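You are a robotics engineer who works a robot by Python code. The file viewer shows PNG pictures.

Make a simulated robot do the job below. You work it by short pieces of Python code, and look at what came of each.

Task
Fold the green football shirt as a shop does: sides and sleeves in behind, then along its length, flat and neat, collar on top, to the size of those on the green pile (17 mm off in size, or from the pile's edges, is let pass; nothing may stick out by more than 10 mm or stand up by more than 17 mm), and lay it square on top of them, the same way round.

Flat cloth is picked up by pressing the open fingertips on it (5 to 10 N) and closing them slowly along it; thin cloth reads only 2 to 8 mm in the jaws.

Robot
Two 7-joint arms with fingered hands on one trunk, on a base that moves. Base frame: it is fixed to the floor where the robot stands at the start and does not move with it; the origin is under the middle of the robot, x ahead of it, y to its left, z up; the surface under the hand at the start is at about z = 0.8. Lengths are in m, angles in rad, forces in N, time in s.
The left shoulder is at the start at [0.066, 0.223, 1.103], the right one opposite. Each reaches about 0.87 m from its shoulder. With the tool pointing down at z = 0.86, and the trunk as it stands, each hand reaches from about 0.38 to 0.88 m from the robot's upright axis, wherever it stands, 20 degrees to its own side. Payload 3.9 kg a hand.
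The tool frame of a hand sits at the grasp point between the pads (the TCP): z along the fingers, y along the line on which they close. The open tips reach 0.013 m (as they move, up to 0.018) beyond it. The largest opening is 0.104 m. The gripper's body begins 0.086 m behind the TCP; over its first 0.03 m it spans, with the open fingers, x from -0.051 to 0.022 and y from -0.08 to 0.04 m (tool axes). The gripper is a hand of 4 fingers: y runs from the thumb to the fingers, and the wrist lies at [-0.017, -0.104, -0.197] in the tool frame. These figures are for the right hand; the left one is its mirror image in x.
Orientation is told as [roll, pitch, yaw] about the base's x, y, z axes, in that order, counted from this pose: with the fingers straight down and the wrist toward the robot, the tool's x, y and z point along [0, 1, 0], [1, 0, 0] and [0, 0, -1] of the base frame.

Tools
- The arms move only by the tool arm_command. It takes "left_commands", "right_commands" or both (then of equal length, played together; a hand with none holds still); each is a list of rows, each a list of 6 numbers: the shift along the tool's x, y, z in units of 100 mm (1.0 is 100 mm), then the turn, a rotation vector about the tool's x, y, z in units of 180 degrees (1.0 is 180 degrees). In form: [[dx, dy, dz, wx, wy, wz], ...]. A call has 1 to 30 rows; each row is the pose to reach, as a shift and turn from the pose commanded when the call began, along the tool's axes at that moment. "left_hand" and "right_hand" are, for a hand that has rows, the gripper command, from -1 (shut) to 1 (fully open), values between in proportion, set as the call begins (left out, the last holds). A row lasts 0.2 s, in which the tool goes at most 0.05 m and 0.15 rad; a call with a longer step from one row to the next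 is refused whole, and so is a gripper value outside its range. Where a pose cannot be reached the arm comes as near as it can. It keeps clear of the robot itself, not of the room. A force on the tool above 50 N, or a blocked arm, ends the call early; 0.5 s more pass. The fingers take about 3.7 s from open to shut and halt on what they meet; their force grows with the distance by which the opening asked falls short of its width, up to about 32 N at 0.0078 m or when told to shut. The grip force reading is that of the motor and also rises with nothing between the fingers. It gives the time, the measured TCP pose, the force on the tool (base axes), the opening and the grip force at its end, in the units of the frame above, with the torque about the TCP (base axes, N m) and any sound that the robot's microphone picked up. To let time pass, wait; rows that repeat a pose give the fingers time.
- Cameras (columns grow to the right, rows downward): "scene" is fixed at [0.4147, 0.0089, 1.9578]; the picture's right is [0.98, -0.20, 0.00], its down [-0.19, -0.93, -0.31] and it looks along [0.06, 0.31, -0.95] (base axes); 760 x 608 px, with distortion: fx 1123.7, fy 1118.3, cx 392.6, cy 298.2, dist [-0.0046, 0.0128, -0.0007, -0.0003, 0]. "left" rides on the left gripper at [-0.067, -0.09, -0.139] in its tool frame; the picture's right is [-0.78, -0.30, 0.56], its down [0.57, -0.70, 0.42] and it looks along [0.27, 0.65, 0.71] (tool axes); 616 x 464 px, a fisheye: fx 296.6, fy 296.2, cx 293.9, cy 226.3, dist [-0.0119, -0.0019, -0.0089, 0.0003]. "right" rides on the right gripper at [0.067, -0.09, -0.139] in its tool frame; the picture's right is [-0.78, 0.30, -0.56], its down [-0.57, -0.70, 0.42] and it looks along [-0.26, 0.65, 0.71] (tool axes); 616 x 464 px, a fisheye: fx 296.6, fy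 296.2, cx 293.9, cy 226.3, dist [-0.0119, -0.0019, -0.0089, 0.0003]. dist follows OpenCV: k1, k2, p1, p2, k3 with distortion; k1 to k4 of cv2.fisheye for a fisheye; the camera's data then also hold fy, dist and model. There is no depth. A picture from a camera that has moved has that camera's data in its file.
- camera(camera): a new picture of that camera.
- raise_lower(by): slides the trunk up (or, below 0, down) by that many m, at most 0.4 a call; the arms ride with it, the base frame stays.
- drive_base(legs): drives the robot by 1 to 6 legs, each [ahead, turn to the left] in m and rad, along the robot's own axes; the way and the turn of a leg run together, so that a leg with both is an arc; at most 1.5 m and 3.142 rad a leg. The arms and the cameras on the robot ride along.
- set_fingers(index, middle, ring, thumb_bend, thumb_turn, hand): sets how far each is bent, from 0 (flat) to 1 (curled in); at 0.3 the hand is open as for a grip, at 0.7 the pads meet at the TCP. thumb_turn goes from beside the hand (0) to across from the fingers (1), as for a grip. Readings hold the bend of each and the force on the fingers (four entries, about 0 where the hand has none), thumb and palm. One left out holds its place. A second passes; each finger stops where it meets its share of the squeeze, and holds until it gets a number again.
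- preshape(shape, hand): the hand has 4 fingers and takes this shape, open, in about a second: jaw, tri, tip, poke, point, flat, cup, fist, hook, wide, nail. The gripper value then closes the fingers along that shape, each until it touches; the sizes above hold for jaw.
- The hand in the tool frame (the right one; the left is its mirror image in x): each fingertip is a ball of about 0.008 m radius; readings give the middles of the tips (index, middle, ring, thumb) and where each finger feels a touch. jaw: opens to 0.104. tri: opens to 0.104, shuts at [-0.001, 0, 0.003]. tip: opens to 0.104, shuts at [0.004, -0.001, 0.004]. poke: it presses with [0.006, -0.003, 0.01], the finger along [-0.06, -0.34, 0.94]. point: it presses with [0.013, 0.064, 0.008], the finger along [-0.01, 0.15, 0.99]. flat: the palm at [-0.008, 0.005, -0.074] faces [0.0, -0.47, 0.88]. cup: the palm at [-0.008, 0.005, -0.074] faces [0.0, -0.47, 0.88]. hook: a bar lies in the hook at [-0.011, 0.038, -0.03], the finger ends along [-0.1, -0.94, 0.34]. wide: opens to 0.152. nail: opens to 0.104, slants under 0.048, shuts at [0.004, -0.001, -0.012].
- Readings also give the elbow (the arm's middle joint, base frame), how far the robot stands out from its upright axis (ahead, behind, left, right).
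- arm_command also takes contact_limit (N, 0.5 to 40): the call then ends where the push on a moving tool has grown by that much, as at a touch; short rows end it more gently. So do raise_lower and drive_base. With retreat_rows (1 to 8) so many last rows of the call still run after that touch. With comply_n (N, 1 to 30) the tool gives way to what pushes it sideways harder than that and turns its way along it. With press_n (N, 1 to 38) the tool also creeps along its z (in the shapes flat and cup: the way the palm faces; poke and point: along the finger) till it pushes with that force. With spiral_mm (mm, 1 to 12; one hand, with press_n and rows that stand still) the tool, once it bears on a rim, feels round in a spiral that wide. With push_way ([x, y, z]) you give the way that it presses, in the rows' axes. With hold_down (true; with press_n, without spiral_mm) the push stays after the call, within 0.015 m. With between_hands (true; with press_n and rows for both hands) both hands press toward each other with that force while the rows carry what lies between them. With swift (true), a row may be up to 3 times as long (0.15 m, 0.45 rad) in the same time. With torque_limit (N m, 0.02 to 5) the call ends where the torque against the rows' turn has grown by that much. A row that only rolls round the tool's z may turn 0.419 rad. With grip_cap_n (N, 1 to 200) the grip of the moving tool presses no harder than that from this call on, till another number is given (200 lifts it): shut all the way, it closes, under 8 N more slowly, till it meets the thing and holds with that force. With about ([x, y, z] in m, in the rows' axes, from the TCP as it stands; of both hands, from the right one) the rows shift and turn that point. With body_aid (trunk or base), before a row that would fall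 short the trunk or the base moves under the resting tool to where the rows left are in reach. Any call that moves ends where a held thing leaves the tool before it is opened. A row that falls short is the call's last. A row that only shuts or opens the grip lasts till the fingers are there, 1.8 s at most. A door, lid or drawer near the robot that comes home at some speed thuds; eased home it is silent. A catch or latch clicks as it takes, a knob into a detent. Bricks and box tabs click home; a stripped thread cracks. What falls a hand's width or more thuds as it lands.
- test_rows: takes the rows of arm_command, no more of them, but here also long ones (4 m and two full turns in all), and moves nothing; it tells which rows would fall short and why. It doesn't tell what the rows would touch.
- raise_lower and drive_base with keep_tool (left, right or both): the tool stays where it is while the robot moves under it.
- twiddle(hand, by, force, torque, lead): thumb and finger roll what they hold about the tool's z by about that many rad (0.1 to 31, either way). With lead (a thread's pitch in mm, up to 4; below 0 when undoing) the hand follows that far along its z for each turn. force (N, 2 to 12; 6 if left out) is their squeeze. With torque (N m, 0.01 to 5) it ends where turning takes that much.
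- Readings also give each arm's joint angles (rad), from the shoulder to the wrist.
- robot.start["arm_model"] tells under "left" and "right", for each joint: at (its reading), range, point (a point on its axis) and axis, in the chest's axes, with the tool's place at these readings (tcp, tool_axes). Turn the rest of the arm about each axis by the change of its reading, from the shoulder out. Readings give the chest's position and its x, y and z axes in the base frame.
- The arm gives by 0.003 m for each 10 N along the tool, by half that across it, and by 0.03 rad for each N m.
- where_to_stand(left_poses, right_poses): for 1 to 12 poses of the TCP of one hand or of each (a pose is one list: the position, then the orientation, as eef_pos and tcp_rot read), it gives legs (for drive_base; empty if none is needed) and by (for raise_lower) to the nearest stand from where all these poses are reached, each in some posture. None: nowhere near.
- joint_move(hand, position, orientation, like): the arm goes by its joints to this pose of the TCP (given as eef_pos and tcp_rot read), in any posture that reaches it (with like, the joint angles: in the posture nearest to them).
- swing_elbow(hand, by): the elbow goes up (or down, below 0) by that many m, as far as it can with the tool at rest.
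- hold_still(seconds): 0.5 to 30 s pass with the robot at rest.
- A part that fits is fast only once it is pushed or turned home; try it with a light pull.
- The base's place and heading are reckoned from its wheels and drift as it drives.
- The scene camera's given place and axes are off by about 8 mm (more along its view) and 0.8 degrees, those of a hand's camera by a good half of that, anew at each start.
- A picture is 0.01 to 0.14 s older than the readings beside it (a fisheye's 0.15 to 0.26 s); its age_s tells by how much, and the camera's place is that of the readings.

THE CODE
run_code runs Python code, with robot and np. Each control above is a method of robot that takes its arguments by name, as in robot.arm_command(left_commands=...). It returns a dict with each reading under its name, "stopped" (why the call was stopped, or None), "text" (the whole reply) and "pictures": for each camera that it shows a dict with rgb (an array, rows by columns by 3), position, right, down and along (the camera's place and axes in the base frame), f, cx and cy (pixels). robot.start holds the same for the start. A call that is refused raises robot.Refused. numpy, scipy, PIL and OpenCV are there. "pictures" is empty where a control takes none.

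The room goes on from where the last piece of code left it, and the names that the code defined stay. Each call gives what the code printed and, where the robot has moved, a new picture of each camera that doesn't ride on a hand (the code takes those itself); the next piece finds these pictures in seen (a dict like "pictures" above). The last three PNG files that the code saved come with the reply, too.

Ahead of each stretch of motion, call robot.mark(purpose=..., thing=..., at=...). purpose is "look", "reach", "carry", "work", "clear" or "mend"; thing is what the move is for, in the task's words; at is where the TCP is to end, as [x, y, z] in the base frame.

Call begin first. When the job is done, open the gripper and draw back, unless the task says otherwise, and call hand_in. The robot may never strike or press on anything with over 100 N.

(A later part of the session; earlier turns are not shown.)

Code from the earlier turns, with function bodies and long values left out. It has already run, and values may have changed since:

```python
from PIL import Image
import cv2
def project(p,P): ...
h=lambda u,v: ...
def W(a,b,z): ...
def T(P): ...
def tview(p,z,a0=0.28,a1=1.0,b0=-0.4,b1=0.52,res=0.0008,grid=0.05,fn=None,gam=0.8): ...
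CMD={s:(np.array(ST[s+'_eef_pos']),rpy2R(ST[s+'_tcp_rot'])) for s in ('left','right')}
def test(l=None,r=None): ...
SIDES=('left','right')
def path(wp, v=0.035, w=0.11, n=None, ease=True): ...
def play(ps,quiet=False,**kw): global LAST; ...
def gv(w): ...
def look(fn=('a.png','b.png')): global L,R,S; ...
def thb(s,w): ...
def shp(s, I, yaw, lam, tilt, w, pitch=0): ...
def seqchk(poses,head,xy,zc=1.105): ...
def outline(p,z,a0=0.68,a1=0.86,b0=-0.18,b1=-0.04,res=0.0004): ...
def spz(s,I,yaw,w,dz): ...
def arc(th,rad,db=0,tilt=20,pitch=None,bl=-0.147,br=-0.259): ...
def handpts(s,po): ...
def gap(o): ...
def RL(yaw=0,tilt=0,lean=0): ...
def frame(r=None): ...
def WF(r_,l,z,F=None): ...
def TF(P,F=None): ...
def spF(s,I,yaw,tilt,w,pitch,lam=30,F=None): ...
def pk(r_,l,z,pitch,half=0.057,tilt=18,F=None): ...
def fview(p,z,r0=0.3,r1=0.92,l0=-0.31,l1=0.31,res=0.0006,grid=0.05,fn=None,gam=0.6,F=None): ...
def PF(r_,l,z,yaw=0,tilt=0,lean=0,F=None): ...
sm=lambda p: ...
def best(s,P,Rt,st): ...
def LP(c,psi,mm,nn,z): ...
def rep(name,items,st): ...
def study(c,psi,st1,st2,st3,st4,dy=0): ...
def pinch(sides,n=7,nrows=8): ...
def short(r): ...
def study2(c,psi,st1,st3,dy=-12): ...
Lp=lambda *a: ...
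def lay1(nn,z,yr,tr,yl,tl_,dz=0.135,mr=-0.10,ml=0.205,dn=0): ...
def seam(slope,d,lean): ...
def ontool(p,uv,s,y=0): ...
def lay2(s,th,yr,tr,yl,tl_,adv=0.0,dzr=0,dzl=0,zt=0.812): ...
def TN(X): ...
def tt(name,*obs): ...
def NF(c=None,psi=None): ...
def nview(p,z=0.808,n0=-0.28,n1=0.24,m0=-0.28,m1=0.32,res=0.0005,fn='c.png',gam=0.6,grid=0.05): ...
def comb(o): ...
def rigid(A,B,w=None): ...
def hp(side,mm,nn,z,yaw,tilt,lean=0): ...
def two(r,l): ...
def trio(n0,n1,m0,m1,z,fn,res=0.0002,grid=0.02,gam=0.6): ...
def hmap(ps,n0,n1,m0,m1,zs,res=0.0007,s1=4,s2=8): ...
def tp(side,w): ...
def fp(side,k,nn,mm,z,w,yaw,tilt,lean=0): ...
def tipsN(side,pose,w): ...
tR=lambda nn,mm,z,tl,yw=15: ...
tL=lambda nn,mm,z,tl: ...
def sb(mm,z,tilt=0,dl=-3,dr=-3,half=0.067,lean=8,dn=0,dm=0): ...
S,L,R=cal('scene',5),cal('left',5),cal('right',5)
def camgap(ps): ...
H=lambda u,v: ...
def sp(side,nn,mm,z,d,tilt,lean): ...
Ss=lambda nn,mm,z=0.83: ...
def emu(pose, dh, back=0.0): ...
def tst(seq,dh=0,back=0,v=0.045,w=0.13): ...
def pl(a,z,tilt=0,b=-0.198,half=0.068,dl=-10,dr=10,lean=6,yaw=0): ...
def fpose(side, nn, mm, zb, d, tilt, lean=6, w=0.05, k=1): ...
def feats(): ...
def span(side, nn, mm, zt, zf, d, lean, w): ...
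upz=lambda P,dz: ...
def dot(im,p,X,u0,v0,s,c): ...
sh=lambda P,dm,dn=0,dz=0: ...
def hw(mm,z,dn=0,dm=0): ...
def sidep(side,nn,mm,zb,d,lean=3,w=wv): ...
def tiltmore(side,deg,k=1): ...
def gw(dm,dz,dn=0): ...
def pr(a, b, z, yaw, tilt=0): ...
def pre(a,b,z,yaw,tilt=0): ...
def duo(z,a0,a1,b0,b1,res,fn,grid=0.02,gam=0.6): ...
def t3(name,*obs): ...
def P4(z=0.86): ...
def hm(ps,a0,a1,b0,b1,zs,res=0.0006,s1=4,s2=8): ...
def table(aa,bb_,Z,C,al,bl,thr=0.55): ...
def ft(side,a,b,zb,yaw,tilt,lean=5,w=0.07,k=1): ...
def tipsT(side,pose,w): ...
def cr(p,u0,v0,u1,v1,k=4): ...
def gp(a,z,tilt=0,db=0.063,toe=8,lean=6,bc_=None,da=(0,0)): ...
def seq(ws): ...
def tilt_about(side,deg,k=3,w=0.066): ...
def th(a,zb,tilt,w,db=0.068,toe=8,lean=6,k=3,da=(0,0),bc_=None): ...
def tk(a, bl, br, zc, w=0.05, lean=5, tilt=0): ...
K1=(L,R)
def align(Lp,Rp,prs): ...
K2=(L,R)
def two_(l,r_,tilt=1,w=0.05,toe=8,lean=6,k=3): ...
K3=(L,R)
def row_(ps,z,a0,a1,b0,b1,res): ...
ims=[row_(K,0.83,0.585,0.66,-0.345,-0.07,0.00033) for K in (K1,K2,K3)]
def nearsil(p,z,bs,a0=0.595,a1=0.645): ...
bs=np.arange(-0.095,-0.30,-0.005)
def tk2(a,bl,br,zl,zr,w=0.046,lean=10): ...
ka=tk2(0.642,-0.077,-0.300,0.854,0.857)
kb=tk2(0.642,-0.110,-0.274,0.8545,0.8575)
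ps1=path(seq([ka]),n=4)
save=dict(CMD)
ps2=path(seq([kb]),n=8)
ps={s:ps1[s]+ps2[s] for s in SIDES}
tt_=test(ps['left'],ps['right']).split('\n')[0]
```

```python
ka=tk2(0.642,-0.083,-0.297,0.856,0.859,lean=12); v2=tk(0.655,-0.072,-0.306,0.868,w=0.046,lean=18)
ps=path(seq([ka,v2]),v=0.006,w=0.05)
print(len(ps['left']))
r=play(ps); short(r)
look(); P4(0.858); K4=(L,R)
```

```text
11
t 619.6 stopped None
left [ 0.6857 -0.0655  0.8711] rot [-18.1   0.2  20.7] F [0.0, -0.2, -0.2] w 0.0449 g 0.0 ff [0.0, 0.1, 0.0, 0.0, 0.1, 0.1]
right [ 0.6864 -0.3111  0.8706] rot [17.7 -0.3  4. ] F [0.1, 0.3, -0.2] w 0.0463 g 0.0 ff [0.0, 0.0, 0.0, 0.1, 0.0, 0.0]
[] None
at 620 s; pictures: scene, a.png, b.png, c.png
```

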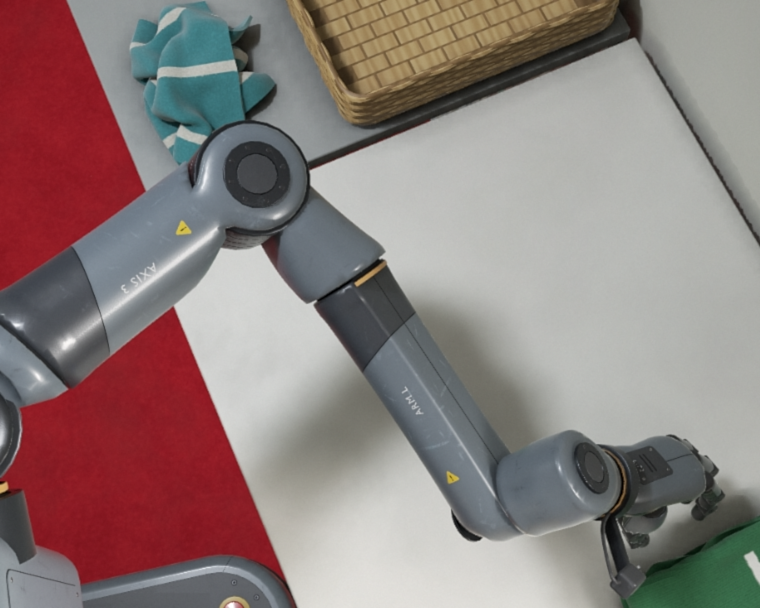

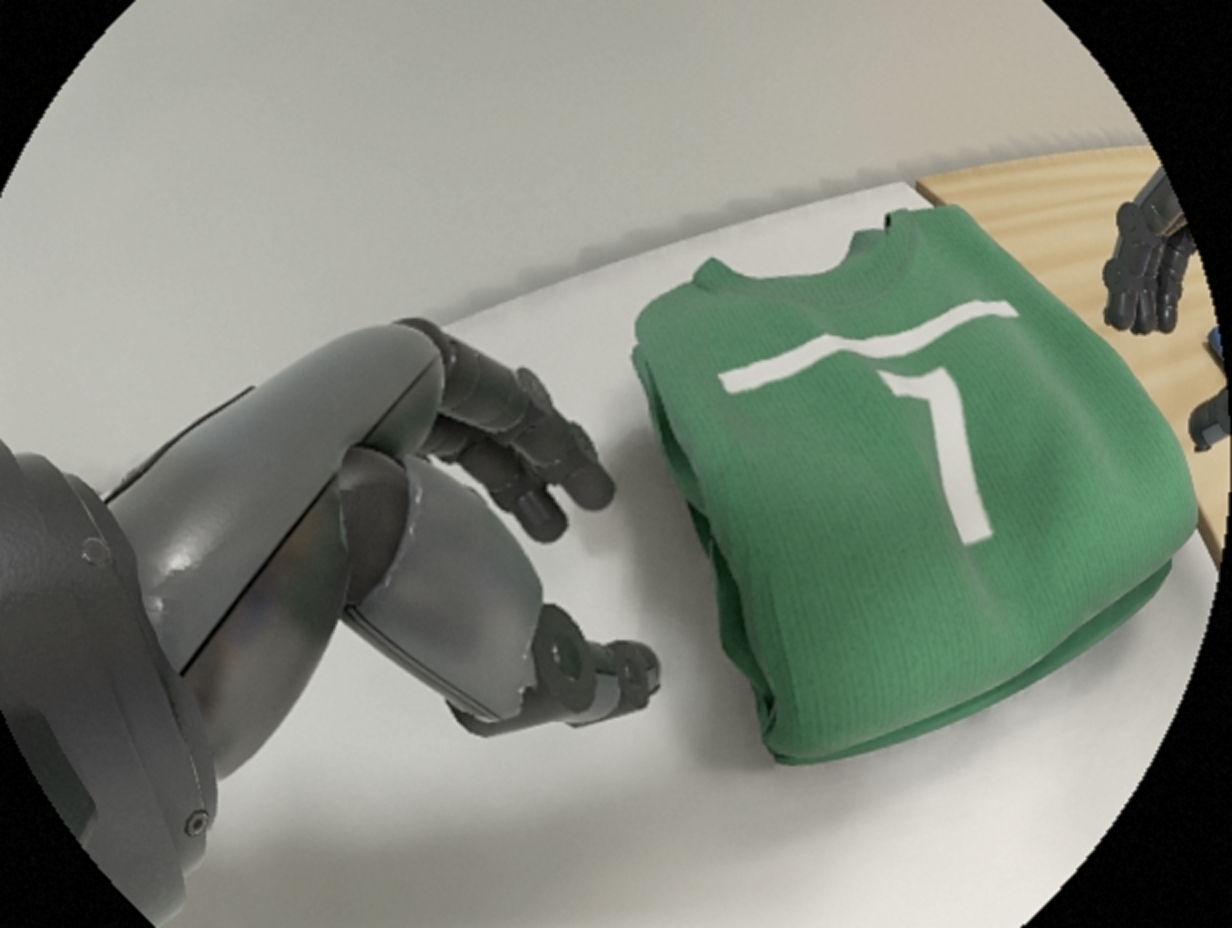

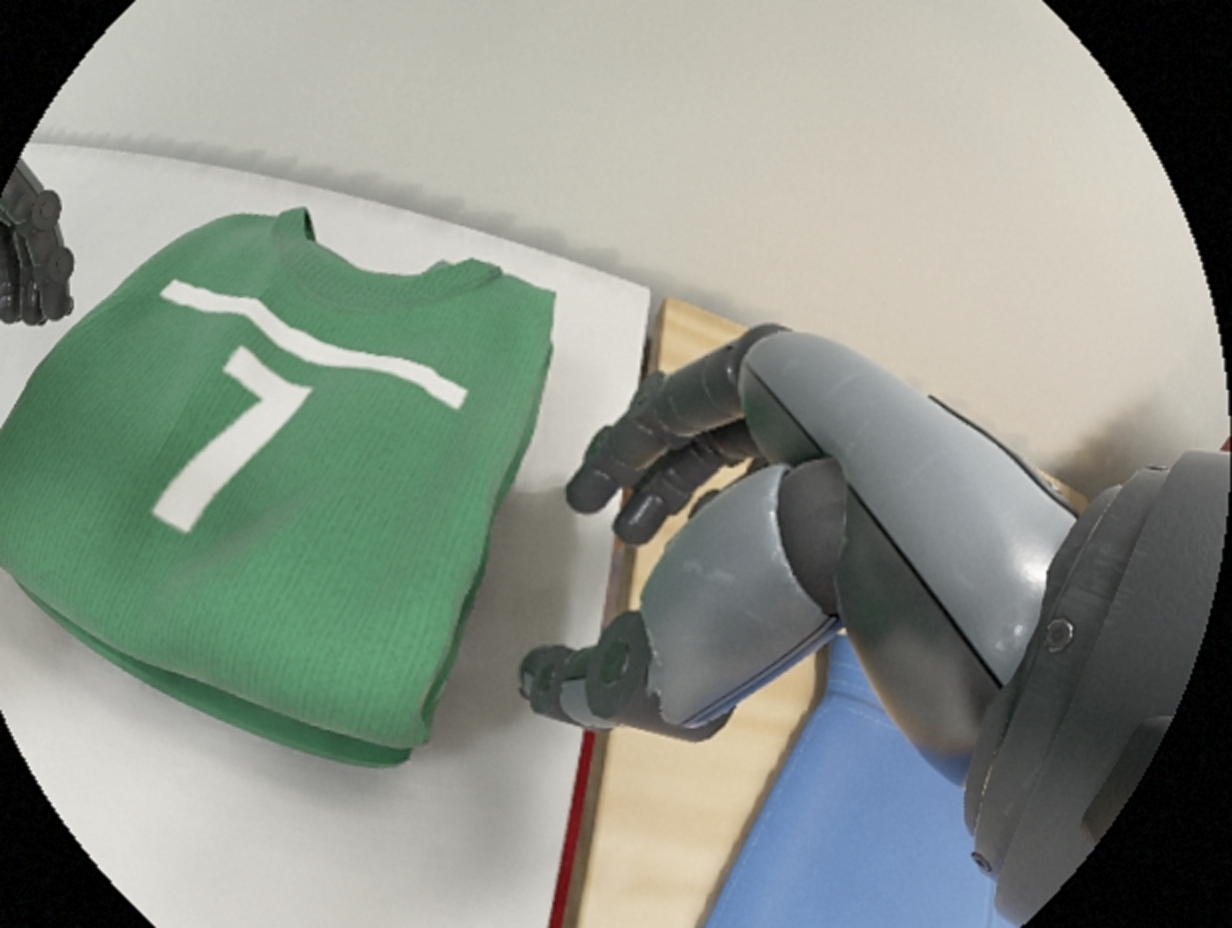

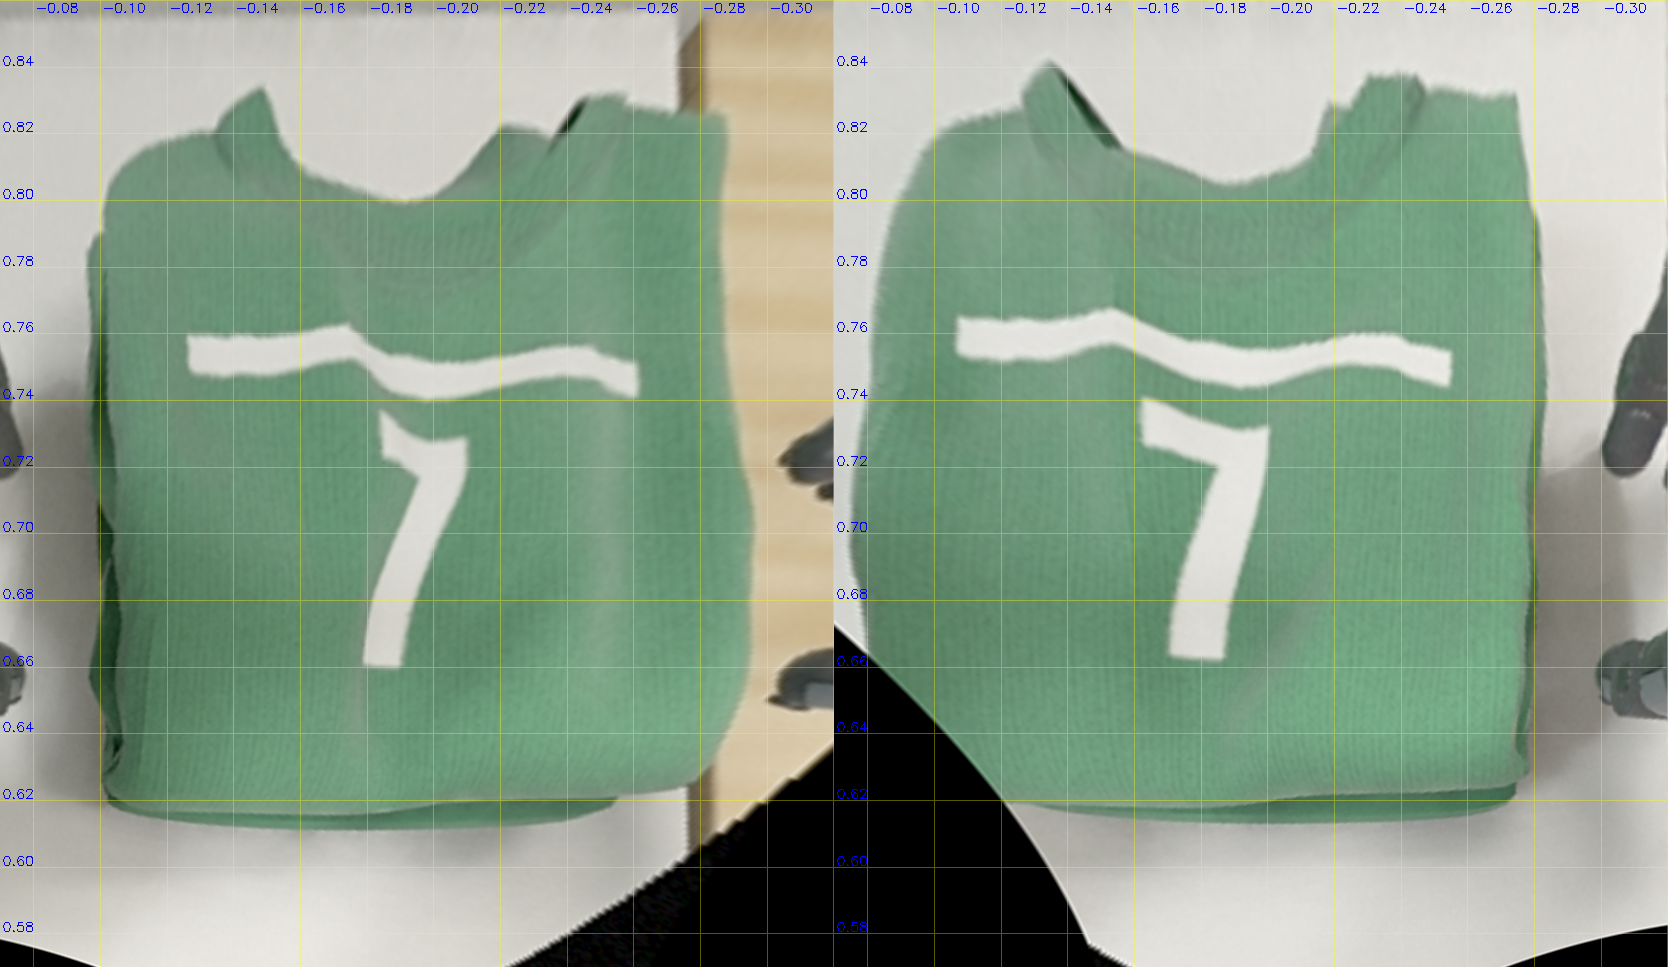

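```python
prs=[(h(*l),h(*r_)) for l,r_ in [((718,376),(175,279)),((726,394),(160,294)),((1006,301),(467,392)),((1019,315),(458,409)),((877,371),(241,346)),((894,394),(223,369)),((943,367),(312,389)),((965,546),(152,513)),((993,536),(186,533)),((713,257),(304,207))]]
R2=align(L,R,prs)
for (l,r_),n in zip(prs,'sLf sLn sRf sRn 7tl 7tl2 7tr 7bl 7br cL cR'.split()): t3(n,(L,l),(R2,r_))
HM=hm([L,R2],0.60,0.84,-0.30,-0.085,np.arange(0.85,0.895,0.0004),res=0.0004,s1=8,s2=16)
table(*HM,np.arange(0.82,0.615,-0.0125),np.arange(-0.10,-0.29,-0.0125),thr=0.25)
# tangent heights of the far side's silhouette, for a ridge 10 mm inside the edge
def sil(p,a,side,z=0.858):
    bb=np.arange(-0.06,-0.32,-0.0002); rgb=p['rgb'].astype(np.float32); gr=(rgb[...,1]-rgb[...,0])/(rgb[...,1]+rgb[...,0]+10)
    uv=project(p,np.array([W(a,b,z) for b in bb])).astype(np.float32); v=cv2.remap(gr,uv[None,:,0],uv[None,:,1],cv2.INTER_LINEAR)[0]>0.12
    return bb[np.argmax(v)] if side=='l' else bb[len(bb)-1-np.argmax(v[::-1])]
def edgeh(L,R,z=0.858):
    cl,cr_=T(L['position']),T(R['position'])
    for a in np.arange(0.64,0.82,0.02):
        el,er=sil(L,a,'l'),sil(R,a,'r'); sl,sr=sil(R,a,'l'),sil(L,a,'r')
        out=[]
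        for e,s_,c,sg in ((el,sl,cr_,-1),(er,sr,cl,1)):
            out.append([round(c[2]-(c[2]-z)*(e+sg*d-c[1])/(s_-c[1]),3) for d in (0.007,0.014)])
        print('%.2f L %.4f R %.4f w %.4f'%(a,el,er,el-er),out)
edgeh(L,R)
```

```text
[0.0004 0.0149 0.0035] [ 1.08  0.47 -0.73 -0.42 -0.1  -0.45 -0.29  0.39 -0.01  0.07  0.02  0.07  0.69]
sLf [ 0.7464 -0.1237  0.8719] [0.0005 0.0005]
sLn [ 0.7365 -0.1235  0.8723] [0.0002 0.0002]
sRf [ 0.7455 -0.2556  0.8632] [0.0004 0.0004]
sRn [ 0.7357 -0.2551  0.864 ] [0.0002 0.0002]
7tl [ 0.723  -0.1751  0.8749] [0. 0.]
7tl2 [ 0.711  -0.1753  0.8757] [0.0002 0.0002]
7tr [ 0.7223 -0.2045  0.8659] [0.0001 0.0001]
7bl [ 0.658  -0.1757  0.8648] [0.0002 0.0002]
7br [ 0.6583 -0.1882  0.861 ] [0. 0.]
cL [ 0.819  -0.1458  0.8685] [0. 0.]
  b    -100 -112 -125 -138 -150 -162 -175 -188 -200 -212 -225 -237 -250 -262 -275 -288
 0.820   63   63   64   82   83   61   59   57   54   95   69   69   68   94   94    .
 0.807   63   63   63   95   60   60   59   59   54   53   69   69   69    .   70   70
 0.795   95   63   63   95   95   59   59   59   56   54    .   69   65   67   66   66
 0.783   65   65   50   52    .    .   62   62   59    .   66   66   64   62   62   63
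 0.770   66   66   59   60   64   67   67   66   65   65   66   64   63   63   62   63
 0.758   68   52   73   71   71   72   72   68   65   64   64   66   65   64   63   63
 0.745   70   72   73   71   72   73   71   68   64   64   64   67   64   64   63   63
 0.733   71   72   73   71   72   74   71   69   65   66   66   68   64   64   64   64
 0.720   72    .   74   74   72   76   75   70   66   66   72   69   66   66   66   64
 0.708    .   87    .   85   72   76   76   67   66   66   95    .   66   82   67   65
 0.695   76   76    .    .    .   66   66   66   63   64   72    .    .   82   70    .
 0.683   77   77    .   80    .   66   66   62   62   63    .    .   69    .   55    .
 0.670    .    .    .   80    .   66   66   61   62    .   75    .   70    .   70    .
 0.658    .    .    .    .    .   66   65   61   61   74   75    .   71    .    .   63
 0.645    .    .    .    .    .    .   65   61    .   74   74   73    .   80   80   63
 0.633    .    .    .   50   50   64   51   51   51   50   51   53   50    .    .    .
 0.620    .    .    .   50   51   55   50   50   50   50   50   50   50    .   85    .
0.64 L -0.1018 R -0.2776 w 0.1758 [[np.float64(0.863), np.float64(0.87)], [np.float64(0.872), np.float64(0.878)]]
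0.66 L -0.0970 R -0.3178 w 0.2208 [[np.float64(0.876), np.float64(0.882)], [np.float64(0.843), np.float64(0.849)]]
0.68 L -0.1004 R -0.2806 w 0.1802 [[np.float64(0.882), np.float64(0.888)], [np.float64(0.875), np.float64(0.881)]]
0.70 L -0.0994 R -0.2790 w 0.1796 [[np.float64(0.884), np.float64(0.889)], [np.float64(0.877), np.float64(0.883)]]
0.72 L -0.0976 R -0.2812 w 0.1836 [[np.float64(0.881), np.float64(0.887)], [np.float64(0.873), np.float64(0.879)]]
0.74 L -0.0968 R -0.2830 w 0.1862 [[np.float64(0.878), np.float64(0.884)], [np.float64(0.868), np.float64(0.875)]]
0.76 L -0.0980 R -0.2820 w 0.1840 [[np.float64(0.878), np.float64(0.884)], [np.float64(0.867), np.float64(0.874)]]
0.78 L -0.0968 R -0.2812 w 0.1844 [[np.float64(0.874), np.float64(0.88)], [np.float64(0.868), np.float64(0.874)]]
0.80 L -0.1024 R -0.2778 w 0.1754 [[np.float64(0.874), np.float64(0.88)], [np.float64(0.87), np.float64(0.877)]]
at 620 s; pictures: none, as the robot has not moved
```

```python
kw=dict(w=0.046,lean=8,toe=8)
u0=tk(0.655,-0.078,-0.302,0.902,w=0.046,lean=15)
u1=two_((0.658,-0.122,0.894),(0.658,-0.256,0.894),**kw)
u2=two_((0.658,-0.125,0.868),(0.658,-0.253,0.868),**kw)
u3=two_((0.657,-0.127,0.858),(0.656,-0.252,0.859),**kw)
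for s in SIDES: print(tipsT(s,u3[s],0.046))
ps1=path(seq([u0,u1,u2]),v=0.022,w=0.08)
save=dict(CMD); CMD.update(u2); ps2=path(seq([u3]),n=3); CMD.update(save)
ps={s:ps1[s]+ps2[s] for s in SIDES}
print([tipsT('left',p,0.046)[[0,3]].tolist() for p in ps['left'][:8]])
tt_=test(ps['left'],ps['right']).split('\n')[0]
print(len(ps['left']),min(camgap(ps)),tt_)
if tt_.startswith('every') and min(camgap(ps))>0.034:
    robot.mark(purpose='work',thing='green football shirt',at=[float(x) for x in u3['left'][0]])
    r=play(ps); short(r)
    look(); P4(0.858)
```

```text
[[ 0.717 -0.145  0.867]
 [ 0.72  -0.125  0.864]
 [ 0.723 -0.104  0.865]
 [ 0.657 -0.127  0.866]]
[[ 0.716 -0.234  0.868]
 [ 0.719 -0.254  0.865]
 [ 0.722 -0.275  0.866]
 [ 0.656 -0.252  0.867]]
[[[0.718, -0.072, 0.878], [0.655, -0.072, 0.876]], [[0.718, -0.075, 0.898], [0.655, -0.075, 0.896]], [[0.718, -0.082, 0.904], [0.655, -0.08, 0.902]], [[0.718, -0.097, 0.904], [0.655, -0.091, 0.902]], [[0.718, -0.115, 0.904], [0.656, -0.105, 0.902]], [[0.719, -0.132, 0.904], [0.658, -0.117, 0.902]], [[0.718, -0.14, 0.903], [0.658, -0.123, 0.901]], [[0.718, -0.143, 0.885], [0.658, -0.125, 0.884]]]
12 0.05 every row is in reach
t 622.5 stopped None
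left [ 0.6882 -0.1297  0.8707] rot [-8.3 -1.   4.5] F [-0.2, 0.1, 1.0] w 0.0454 g 0.1 ff [0.0, 0.1, 0.0, 0.0, 0.2, 0.0]
right [ 0.6875 -0.2475  0.8707] rot [ 7.8 -1.  20.4] F [0.7, 0.3, 1.4] w 0.0465 g 0.0 ff [0.0, 0.1, 0.0, 0.0, 0.1, 0.0]
[] None
at 623 s; pictures: scene, a.png, b.png, c.png
```

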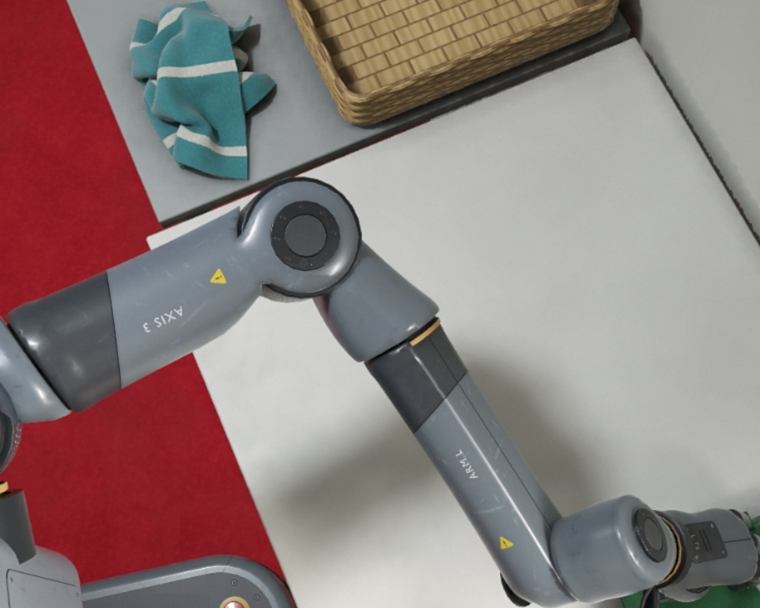

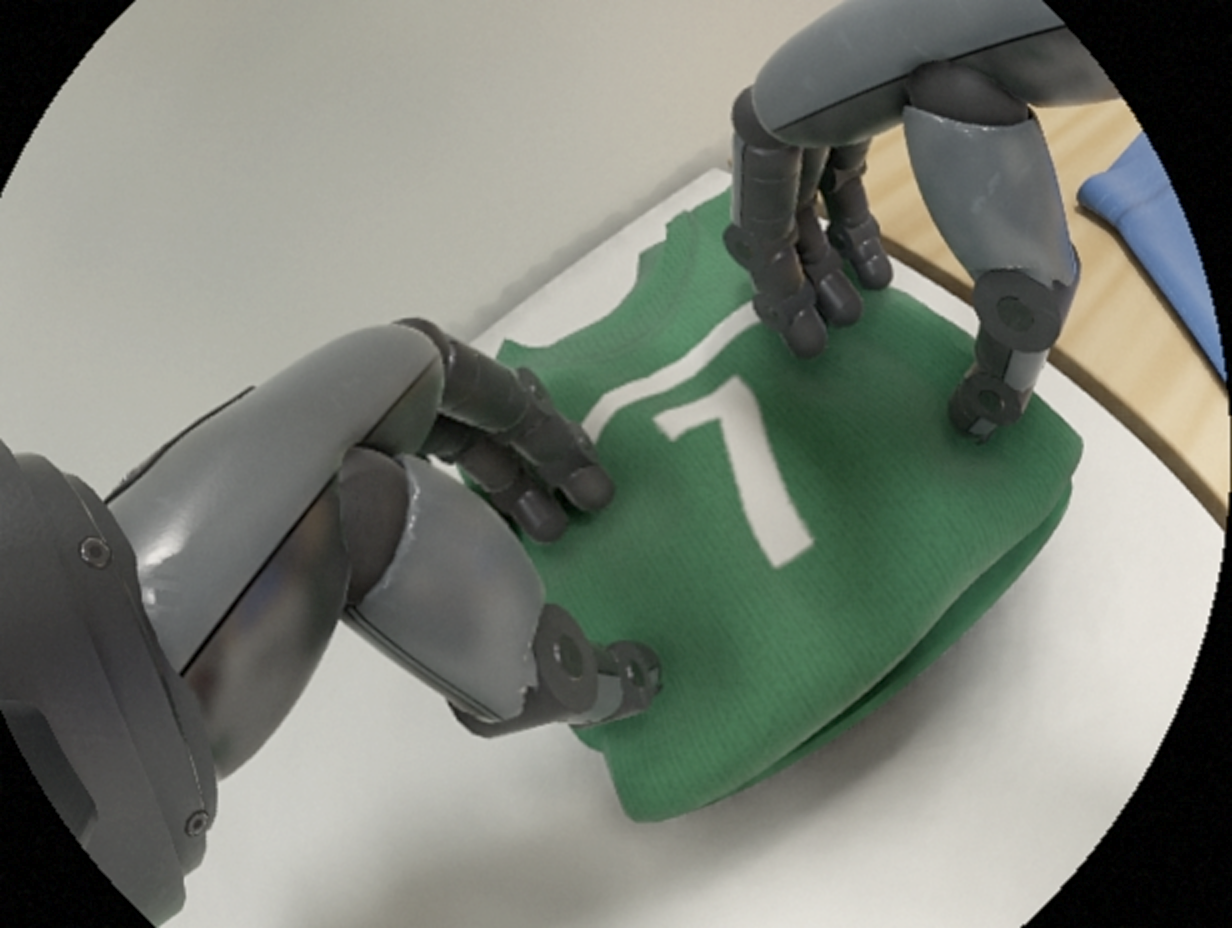

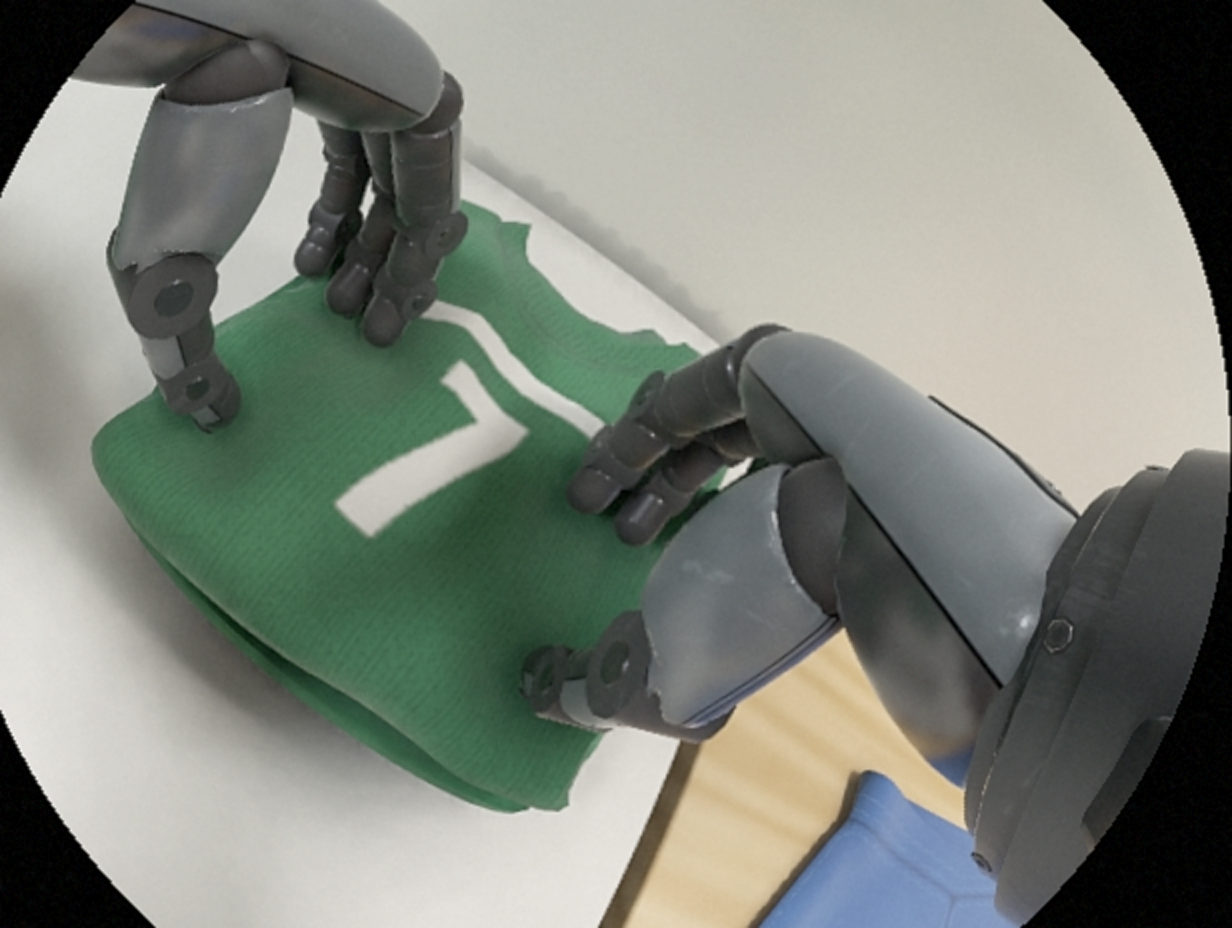

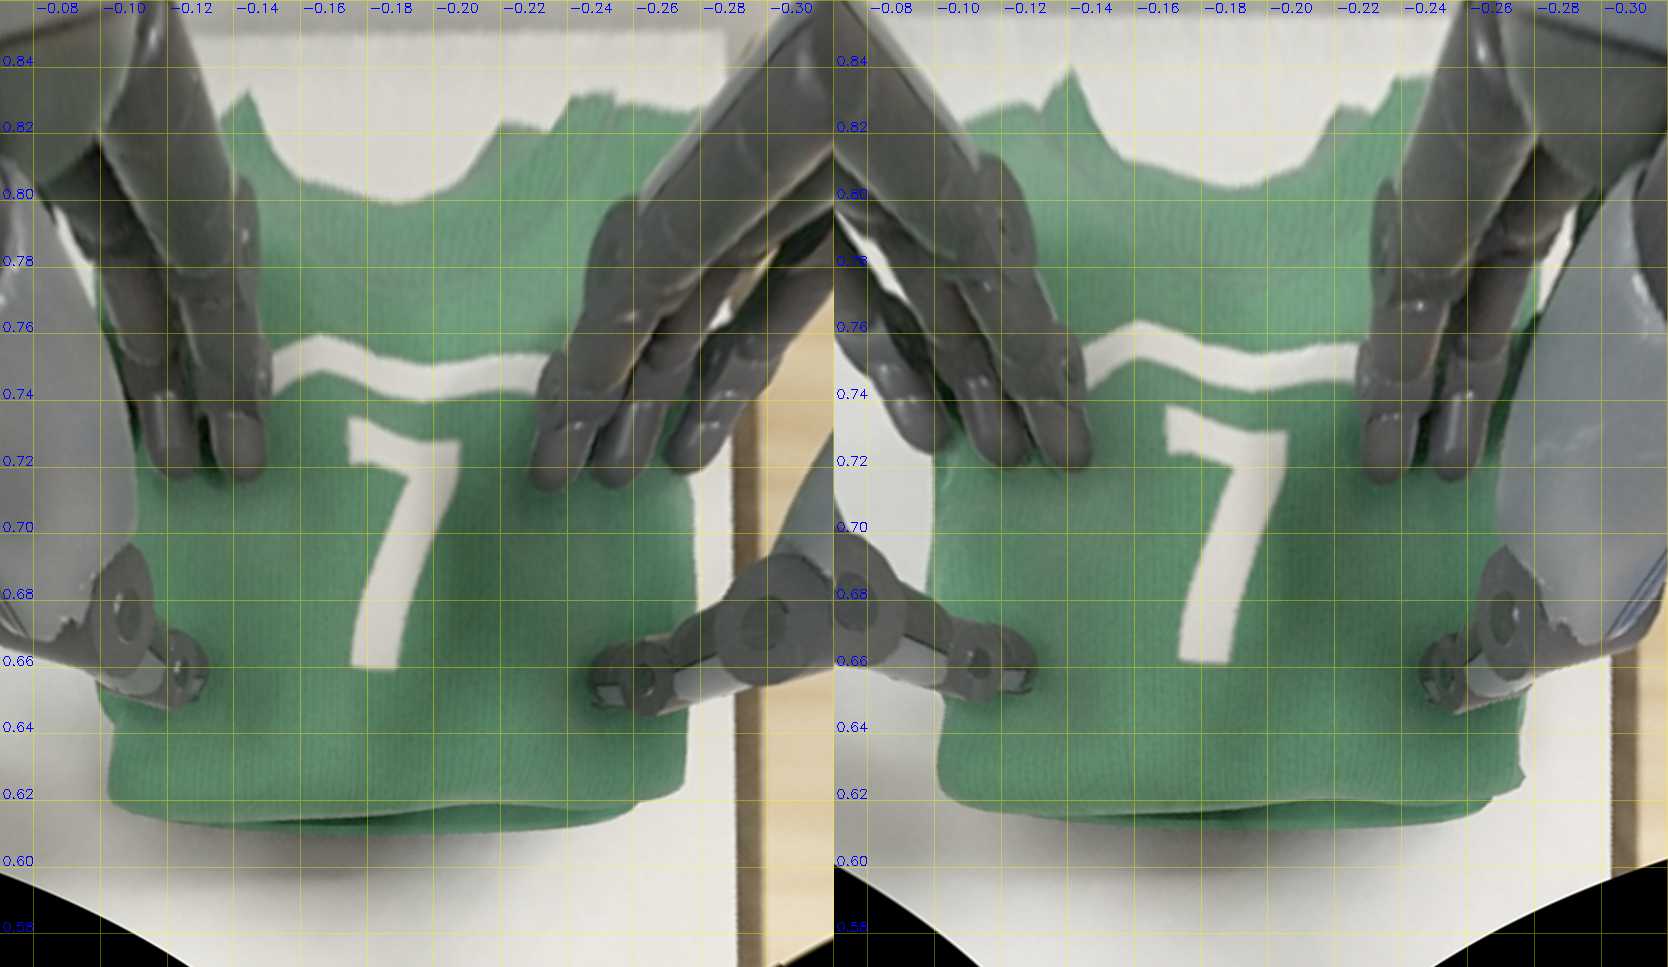

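```python
v0={s:upz(CMD[s],0.03) for s in SIDES}
v2=tk(0.655,-0.078,-0.300,0.903,w=0.046,lean=18)
ps=path(seq([v0,v2]),v=0.018,w=0.08)
print(len(ps['left']),min(camgap(ps)))
robot.mark(purpose='clear',thing='green football shirt',at=[float(x) for x in v2['left'][0]])
r=play(ps); short(r)
look(); P4(0.858); K5=(L,R); edgeh(L,R)
```

```text
8 0.05
t 624.9 stopped None
left [ 0.6854 -0.071   0.9066] rot [-17.9   0.   20.9] F [-0.1, -0.2, 0.0] w 0.0459 g 0.0 ff [0.0, 0.1, 0.0, 0.0, 0.0, 0.0]
right [ 0.6861 -0.3054  0.9056] rot [17.8  0.1  4.1] F [0.2, 0.3, -0.1] w 0.0473 g 0.0 ff [0.0, 0.0, 0.0, 0.1, 0.1, 0.1]
[] None
0.64 L -0.1012 R -0.2788 w 0.1776 [[np.float64(0.872), np.float64(0.88)], [np.float64(0.869), np.float64(0.877)]]
0.66 L -0.0930 R -0.2804 w 0.1874 [[np.float64(0.862), np.float64(0.871)], [np.float64(0.869), np.float64(0.877)]]
0.68 L -0.0928 R -0.2834 w 0.1906 [[np.float64(0.866), np.float64(0.874)], [np.float64(0.867), np.float64(0.875)]]
0.70 L -0.0948 R -0.2820 w 0.1872 [[np.float64(0.869), np.float64(0.877)], [np.float64(0.869), np.float64(0.877)]]
0.72 L -0.0948 R -0.2848 w 0.1900 [[np.float64(0.867), np.float64(0.875)], [np.float64(0.863), np.float64(0.871)]]
0.74 L -0.0964 R -0.2842 w 0.1878 [[np.float64(0.867), np.float64(0.875)], [np.float64(0.862), np.float64(0.87)]]
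0.76 L -0.0984 R -0.2830 w 0.1846 [[np.float64(0.872), np.float64(0.88)], [np.float64(0.865), np.float64(0.873)]]
0.78 L -0.0976 R -0.2824 w 0.1848 [[np.float64(0.872), np.float64(0.88)], [np.float64(0.866), np.float64(0.874)]]
0.80 L -0.1028 R -0.2792 w 0.1764 [[np.float64(0.873), np.float64(0.881)], [np.float64(0.87), np.float64(0.878)]]
at 625 s; pictures: scene, a.png, b.png, c.png
```

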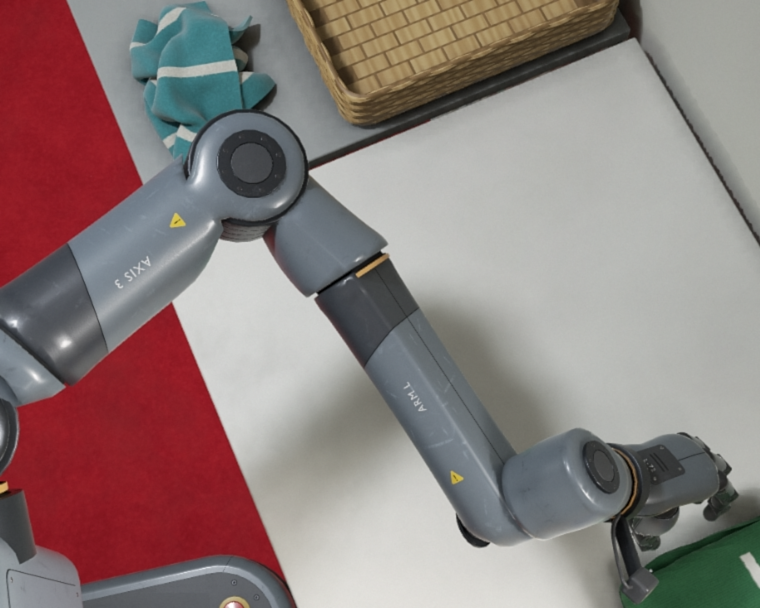

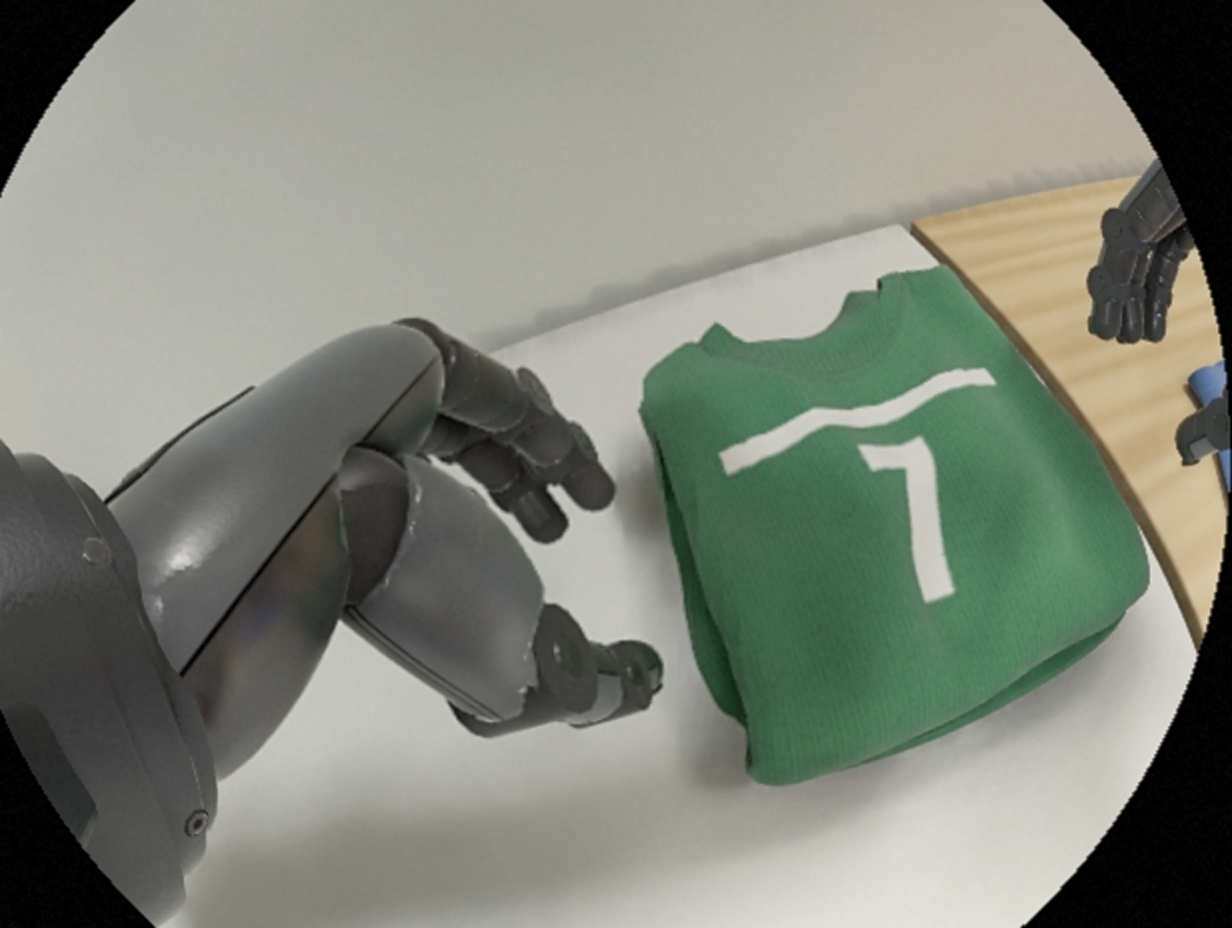

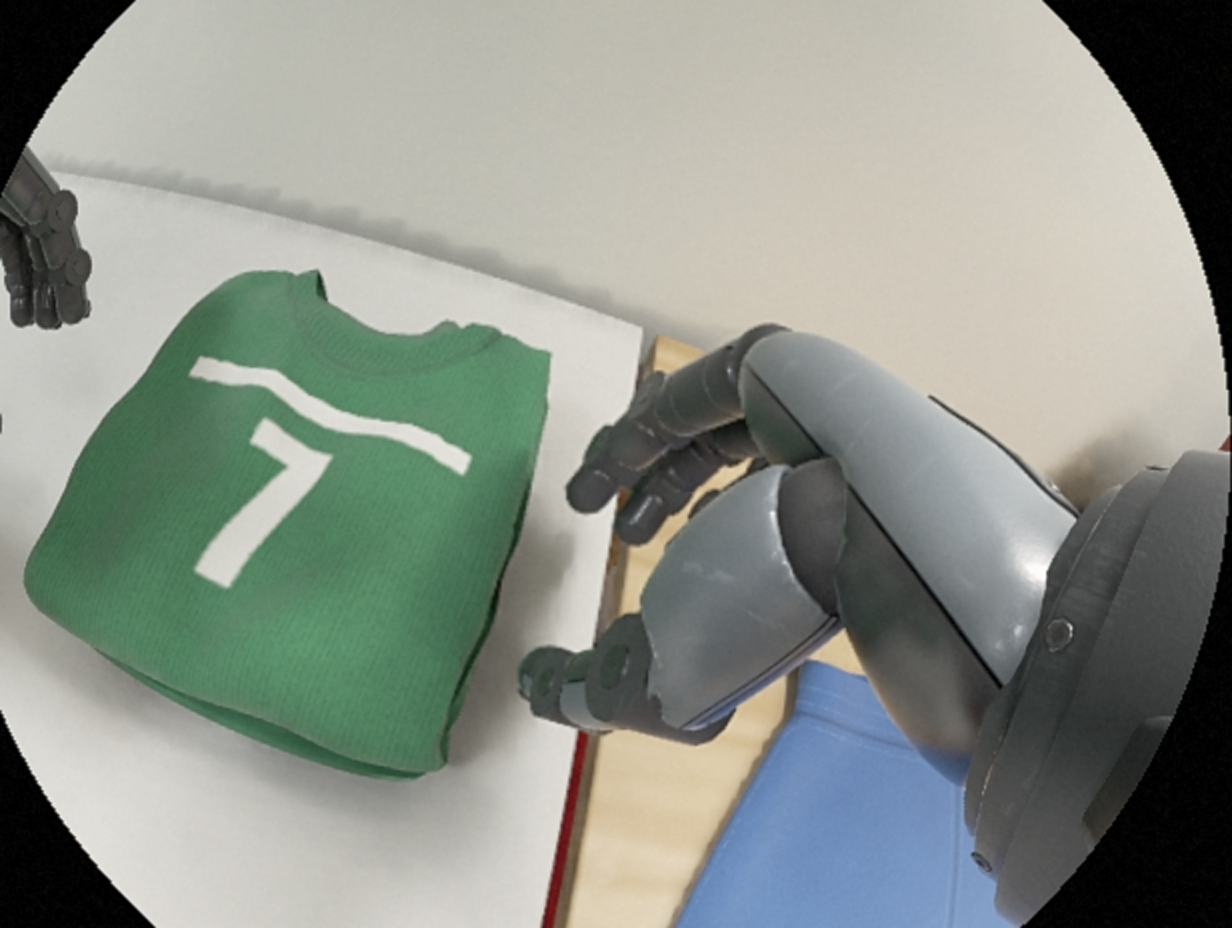

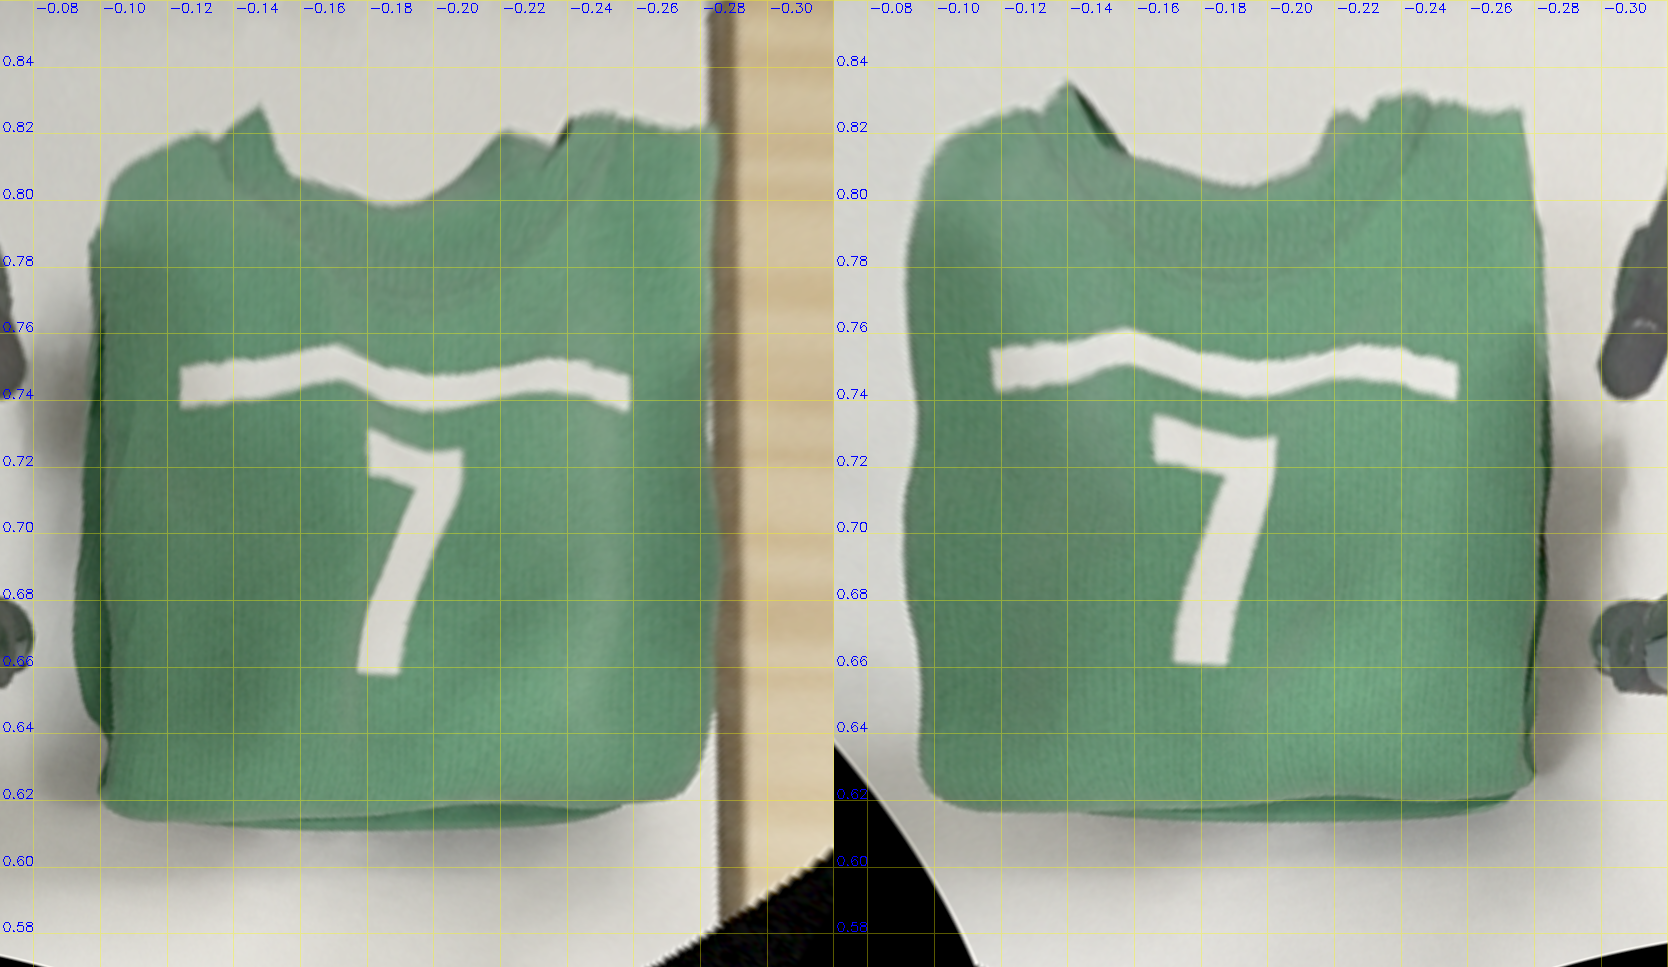

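```python
def tk3(l,r_,w=0.03,lean=10):
    return {'left':tk(l[0],l[1],l[1],l[2],w,lean)['left'],'right':tk(r_[0],r_[1],r_[1],r_[2],w,lean)['right']}
k0=tk3((0.664,-0.078,0.875),(0.682,-0.300,0.878),lean=14)
ka=tk3((0.665,-0.080,0.853),(0.688,-0.298,0.8555)); kb=tk3((0.665,-0.103,0.8535),(0.688,-0.281,0.8565))
ps1=path(seq([k0,ka]),v=0.014,w=0.05)
save=dict(CMD); CMD.update(ka); ps2=path(seq([kb]),n=6); CMD.update(save)
ps={s:ps1[s]+ps2[s] for s in SIDES}
for s in SIDES: print(tipsT(s,kb[s],0.03))
tt_=test(ps['left'],ps['right']).split('\n')[0]
print(len(ps['left']),min(camgap(ps)),tt_)
if tt_.startswith('every') and min(camgap(ps))>0.034:
    robot.mark(purpose='work',thing='green football shirt',at=[float(x) for x in kb['left'][0]])
    r=play(ps,left_hand=gv(0.03),right_hand=gv(0.03)); short(r)
    look(); P4(0.858)
```

```text
[[ 0.712 -0.103  0.854]
 [ 0.709 -0.084  0.85 ]
 [ 0.705 -0.064  0.851]
 [ 0.665 -0.103  0.854]]
[[ 0.735 -0.281  0.857]
 [ 0.732 -0.3    0.853]
 [ 0.728 -0.32   0.854]
 [ 0.688 -0.281  0.856]]
11 0.077 every row is in reach
t 627.5 stopped None
left [ 0.6878 -0.0972  0.8573] rot [-10.    0.1  22.8] F [-0.2, 0.1, 0.0] w 0.0308 g 0.1 ff [0.0, 0.0, 0.0, 0.0, 0.0, 0.0]
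right [ 0.7114 -0.2861  0.8596] rot [ 9.9 -0.2  2.2] F [0.1, -0.1, 0.2] w 0.0295 g 0.1 ff [0.1, 0.1, 0.0, 0.1, 0.0, 0.1]
[] None
at 627 s; pictures: scene, a.png, b.png, c.png
```

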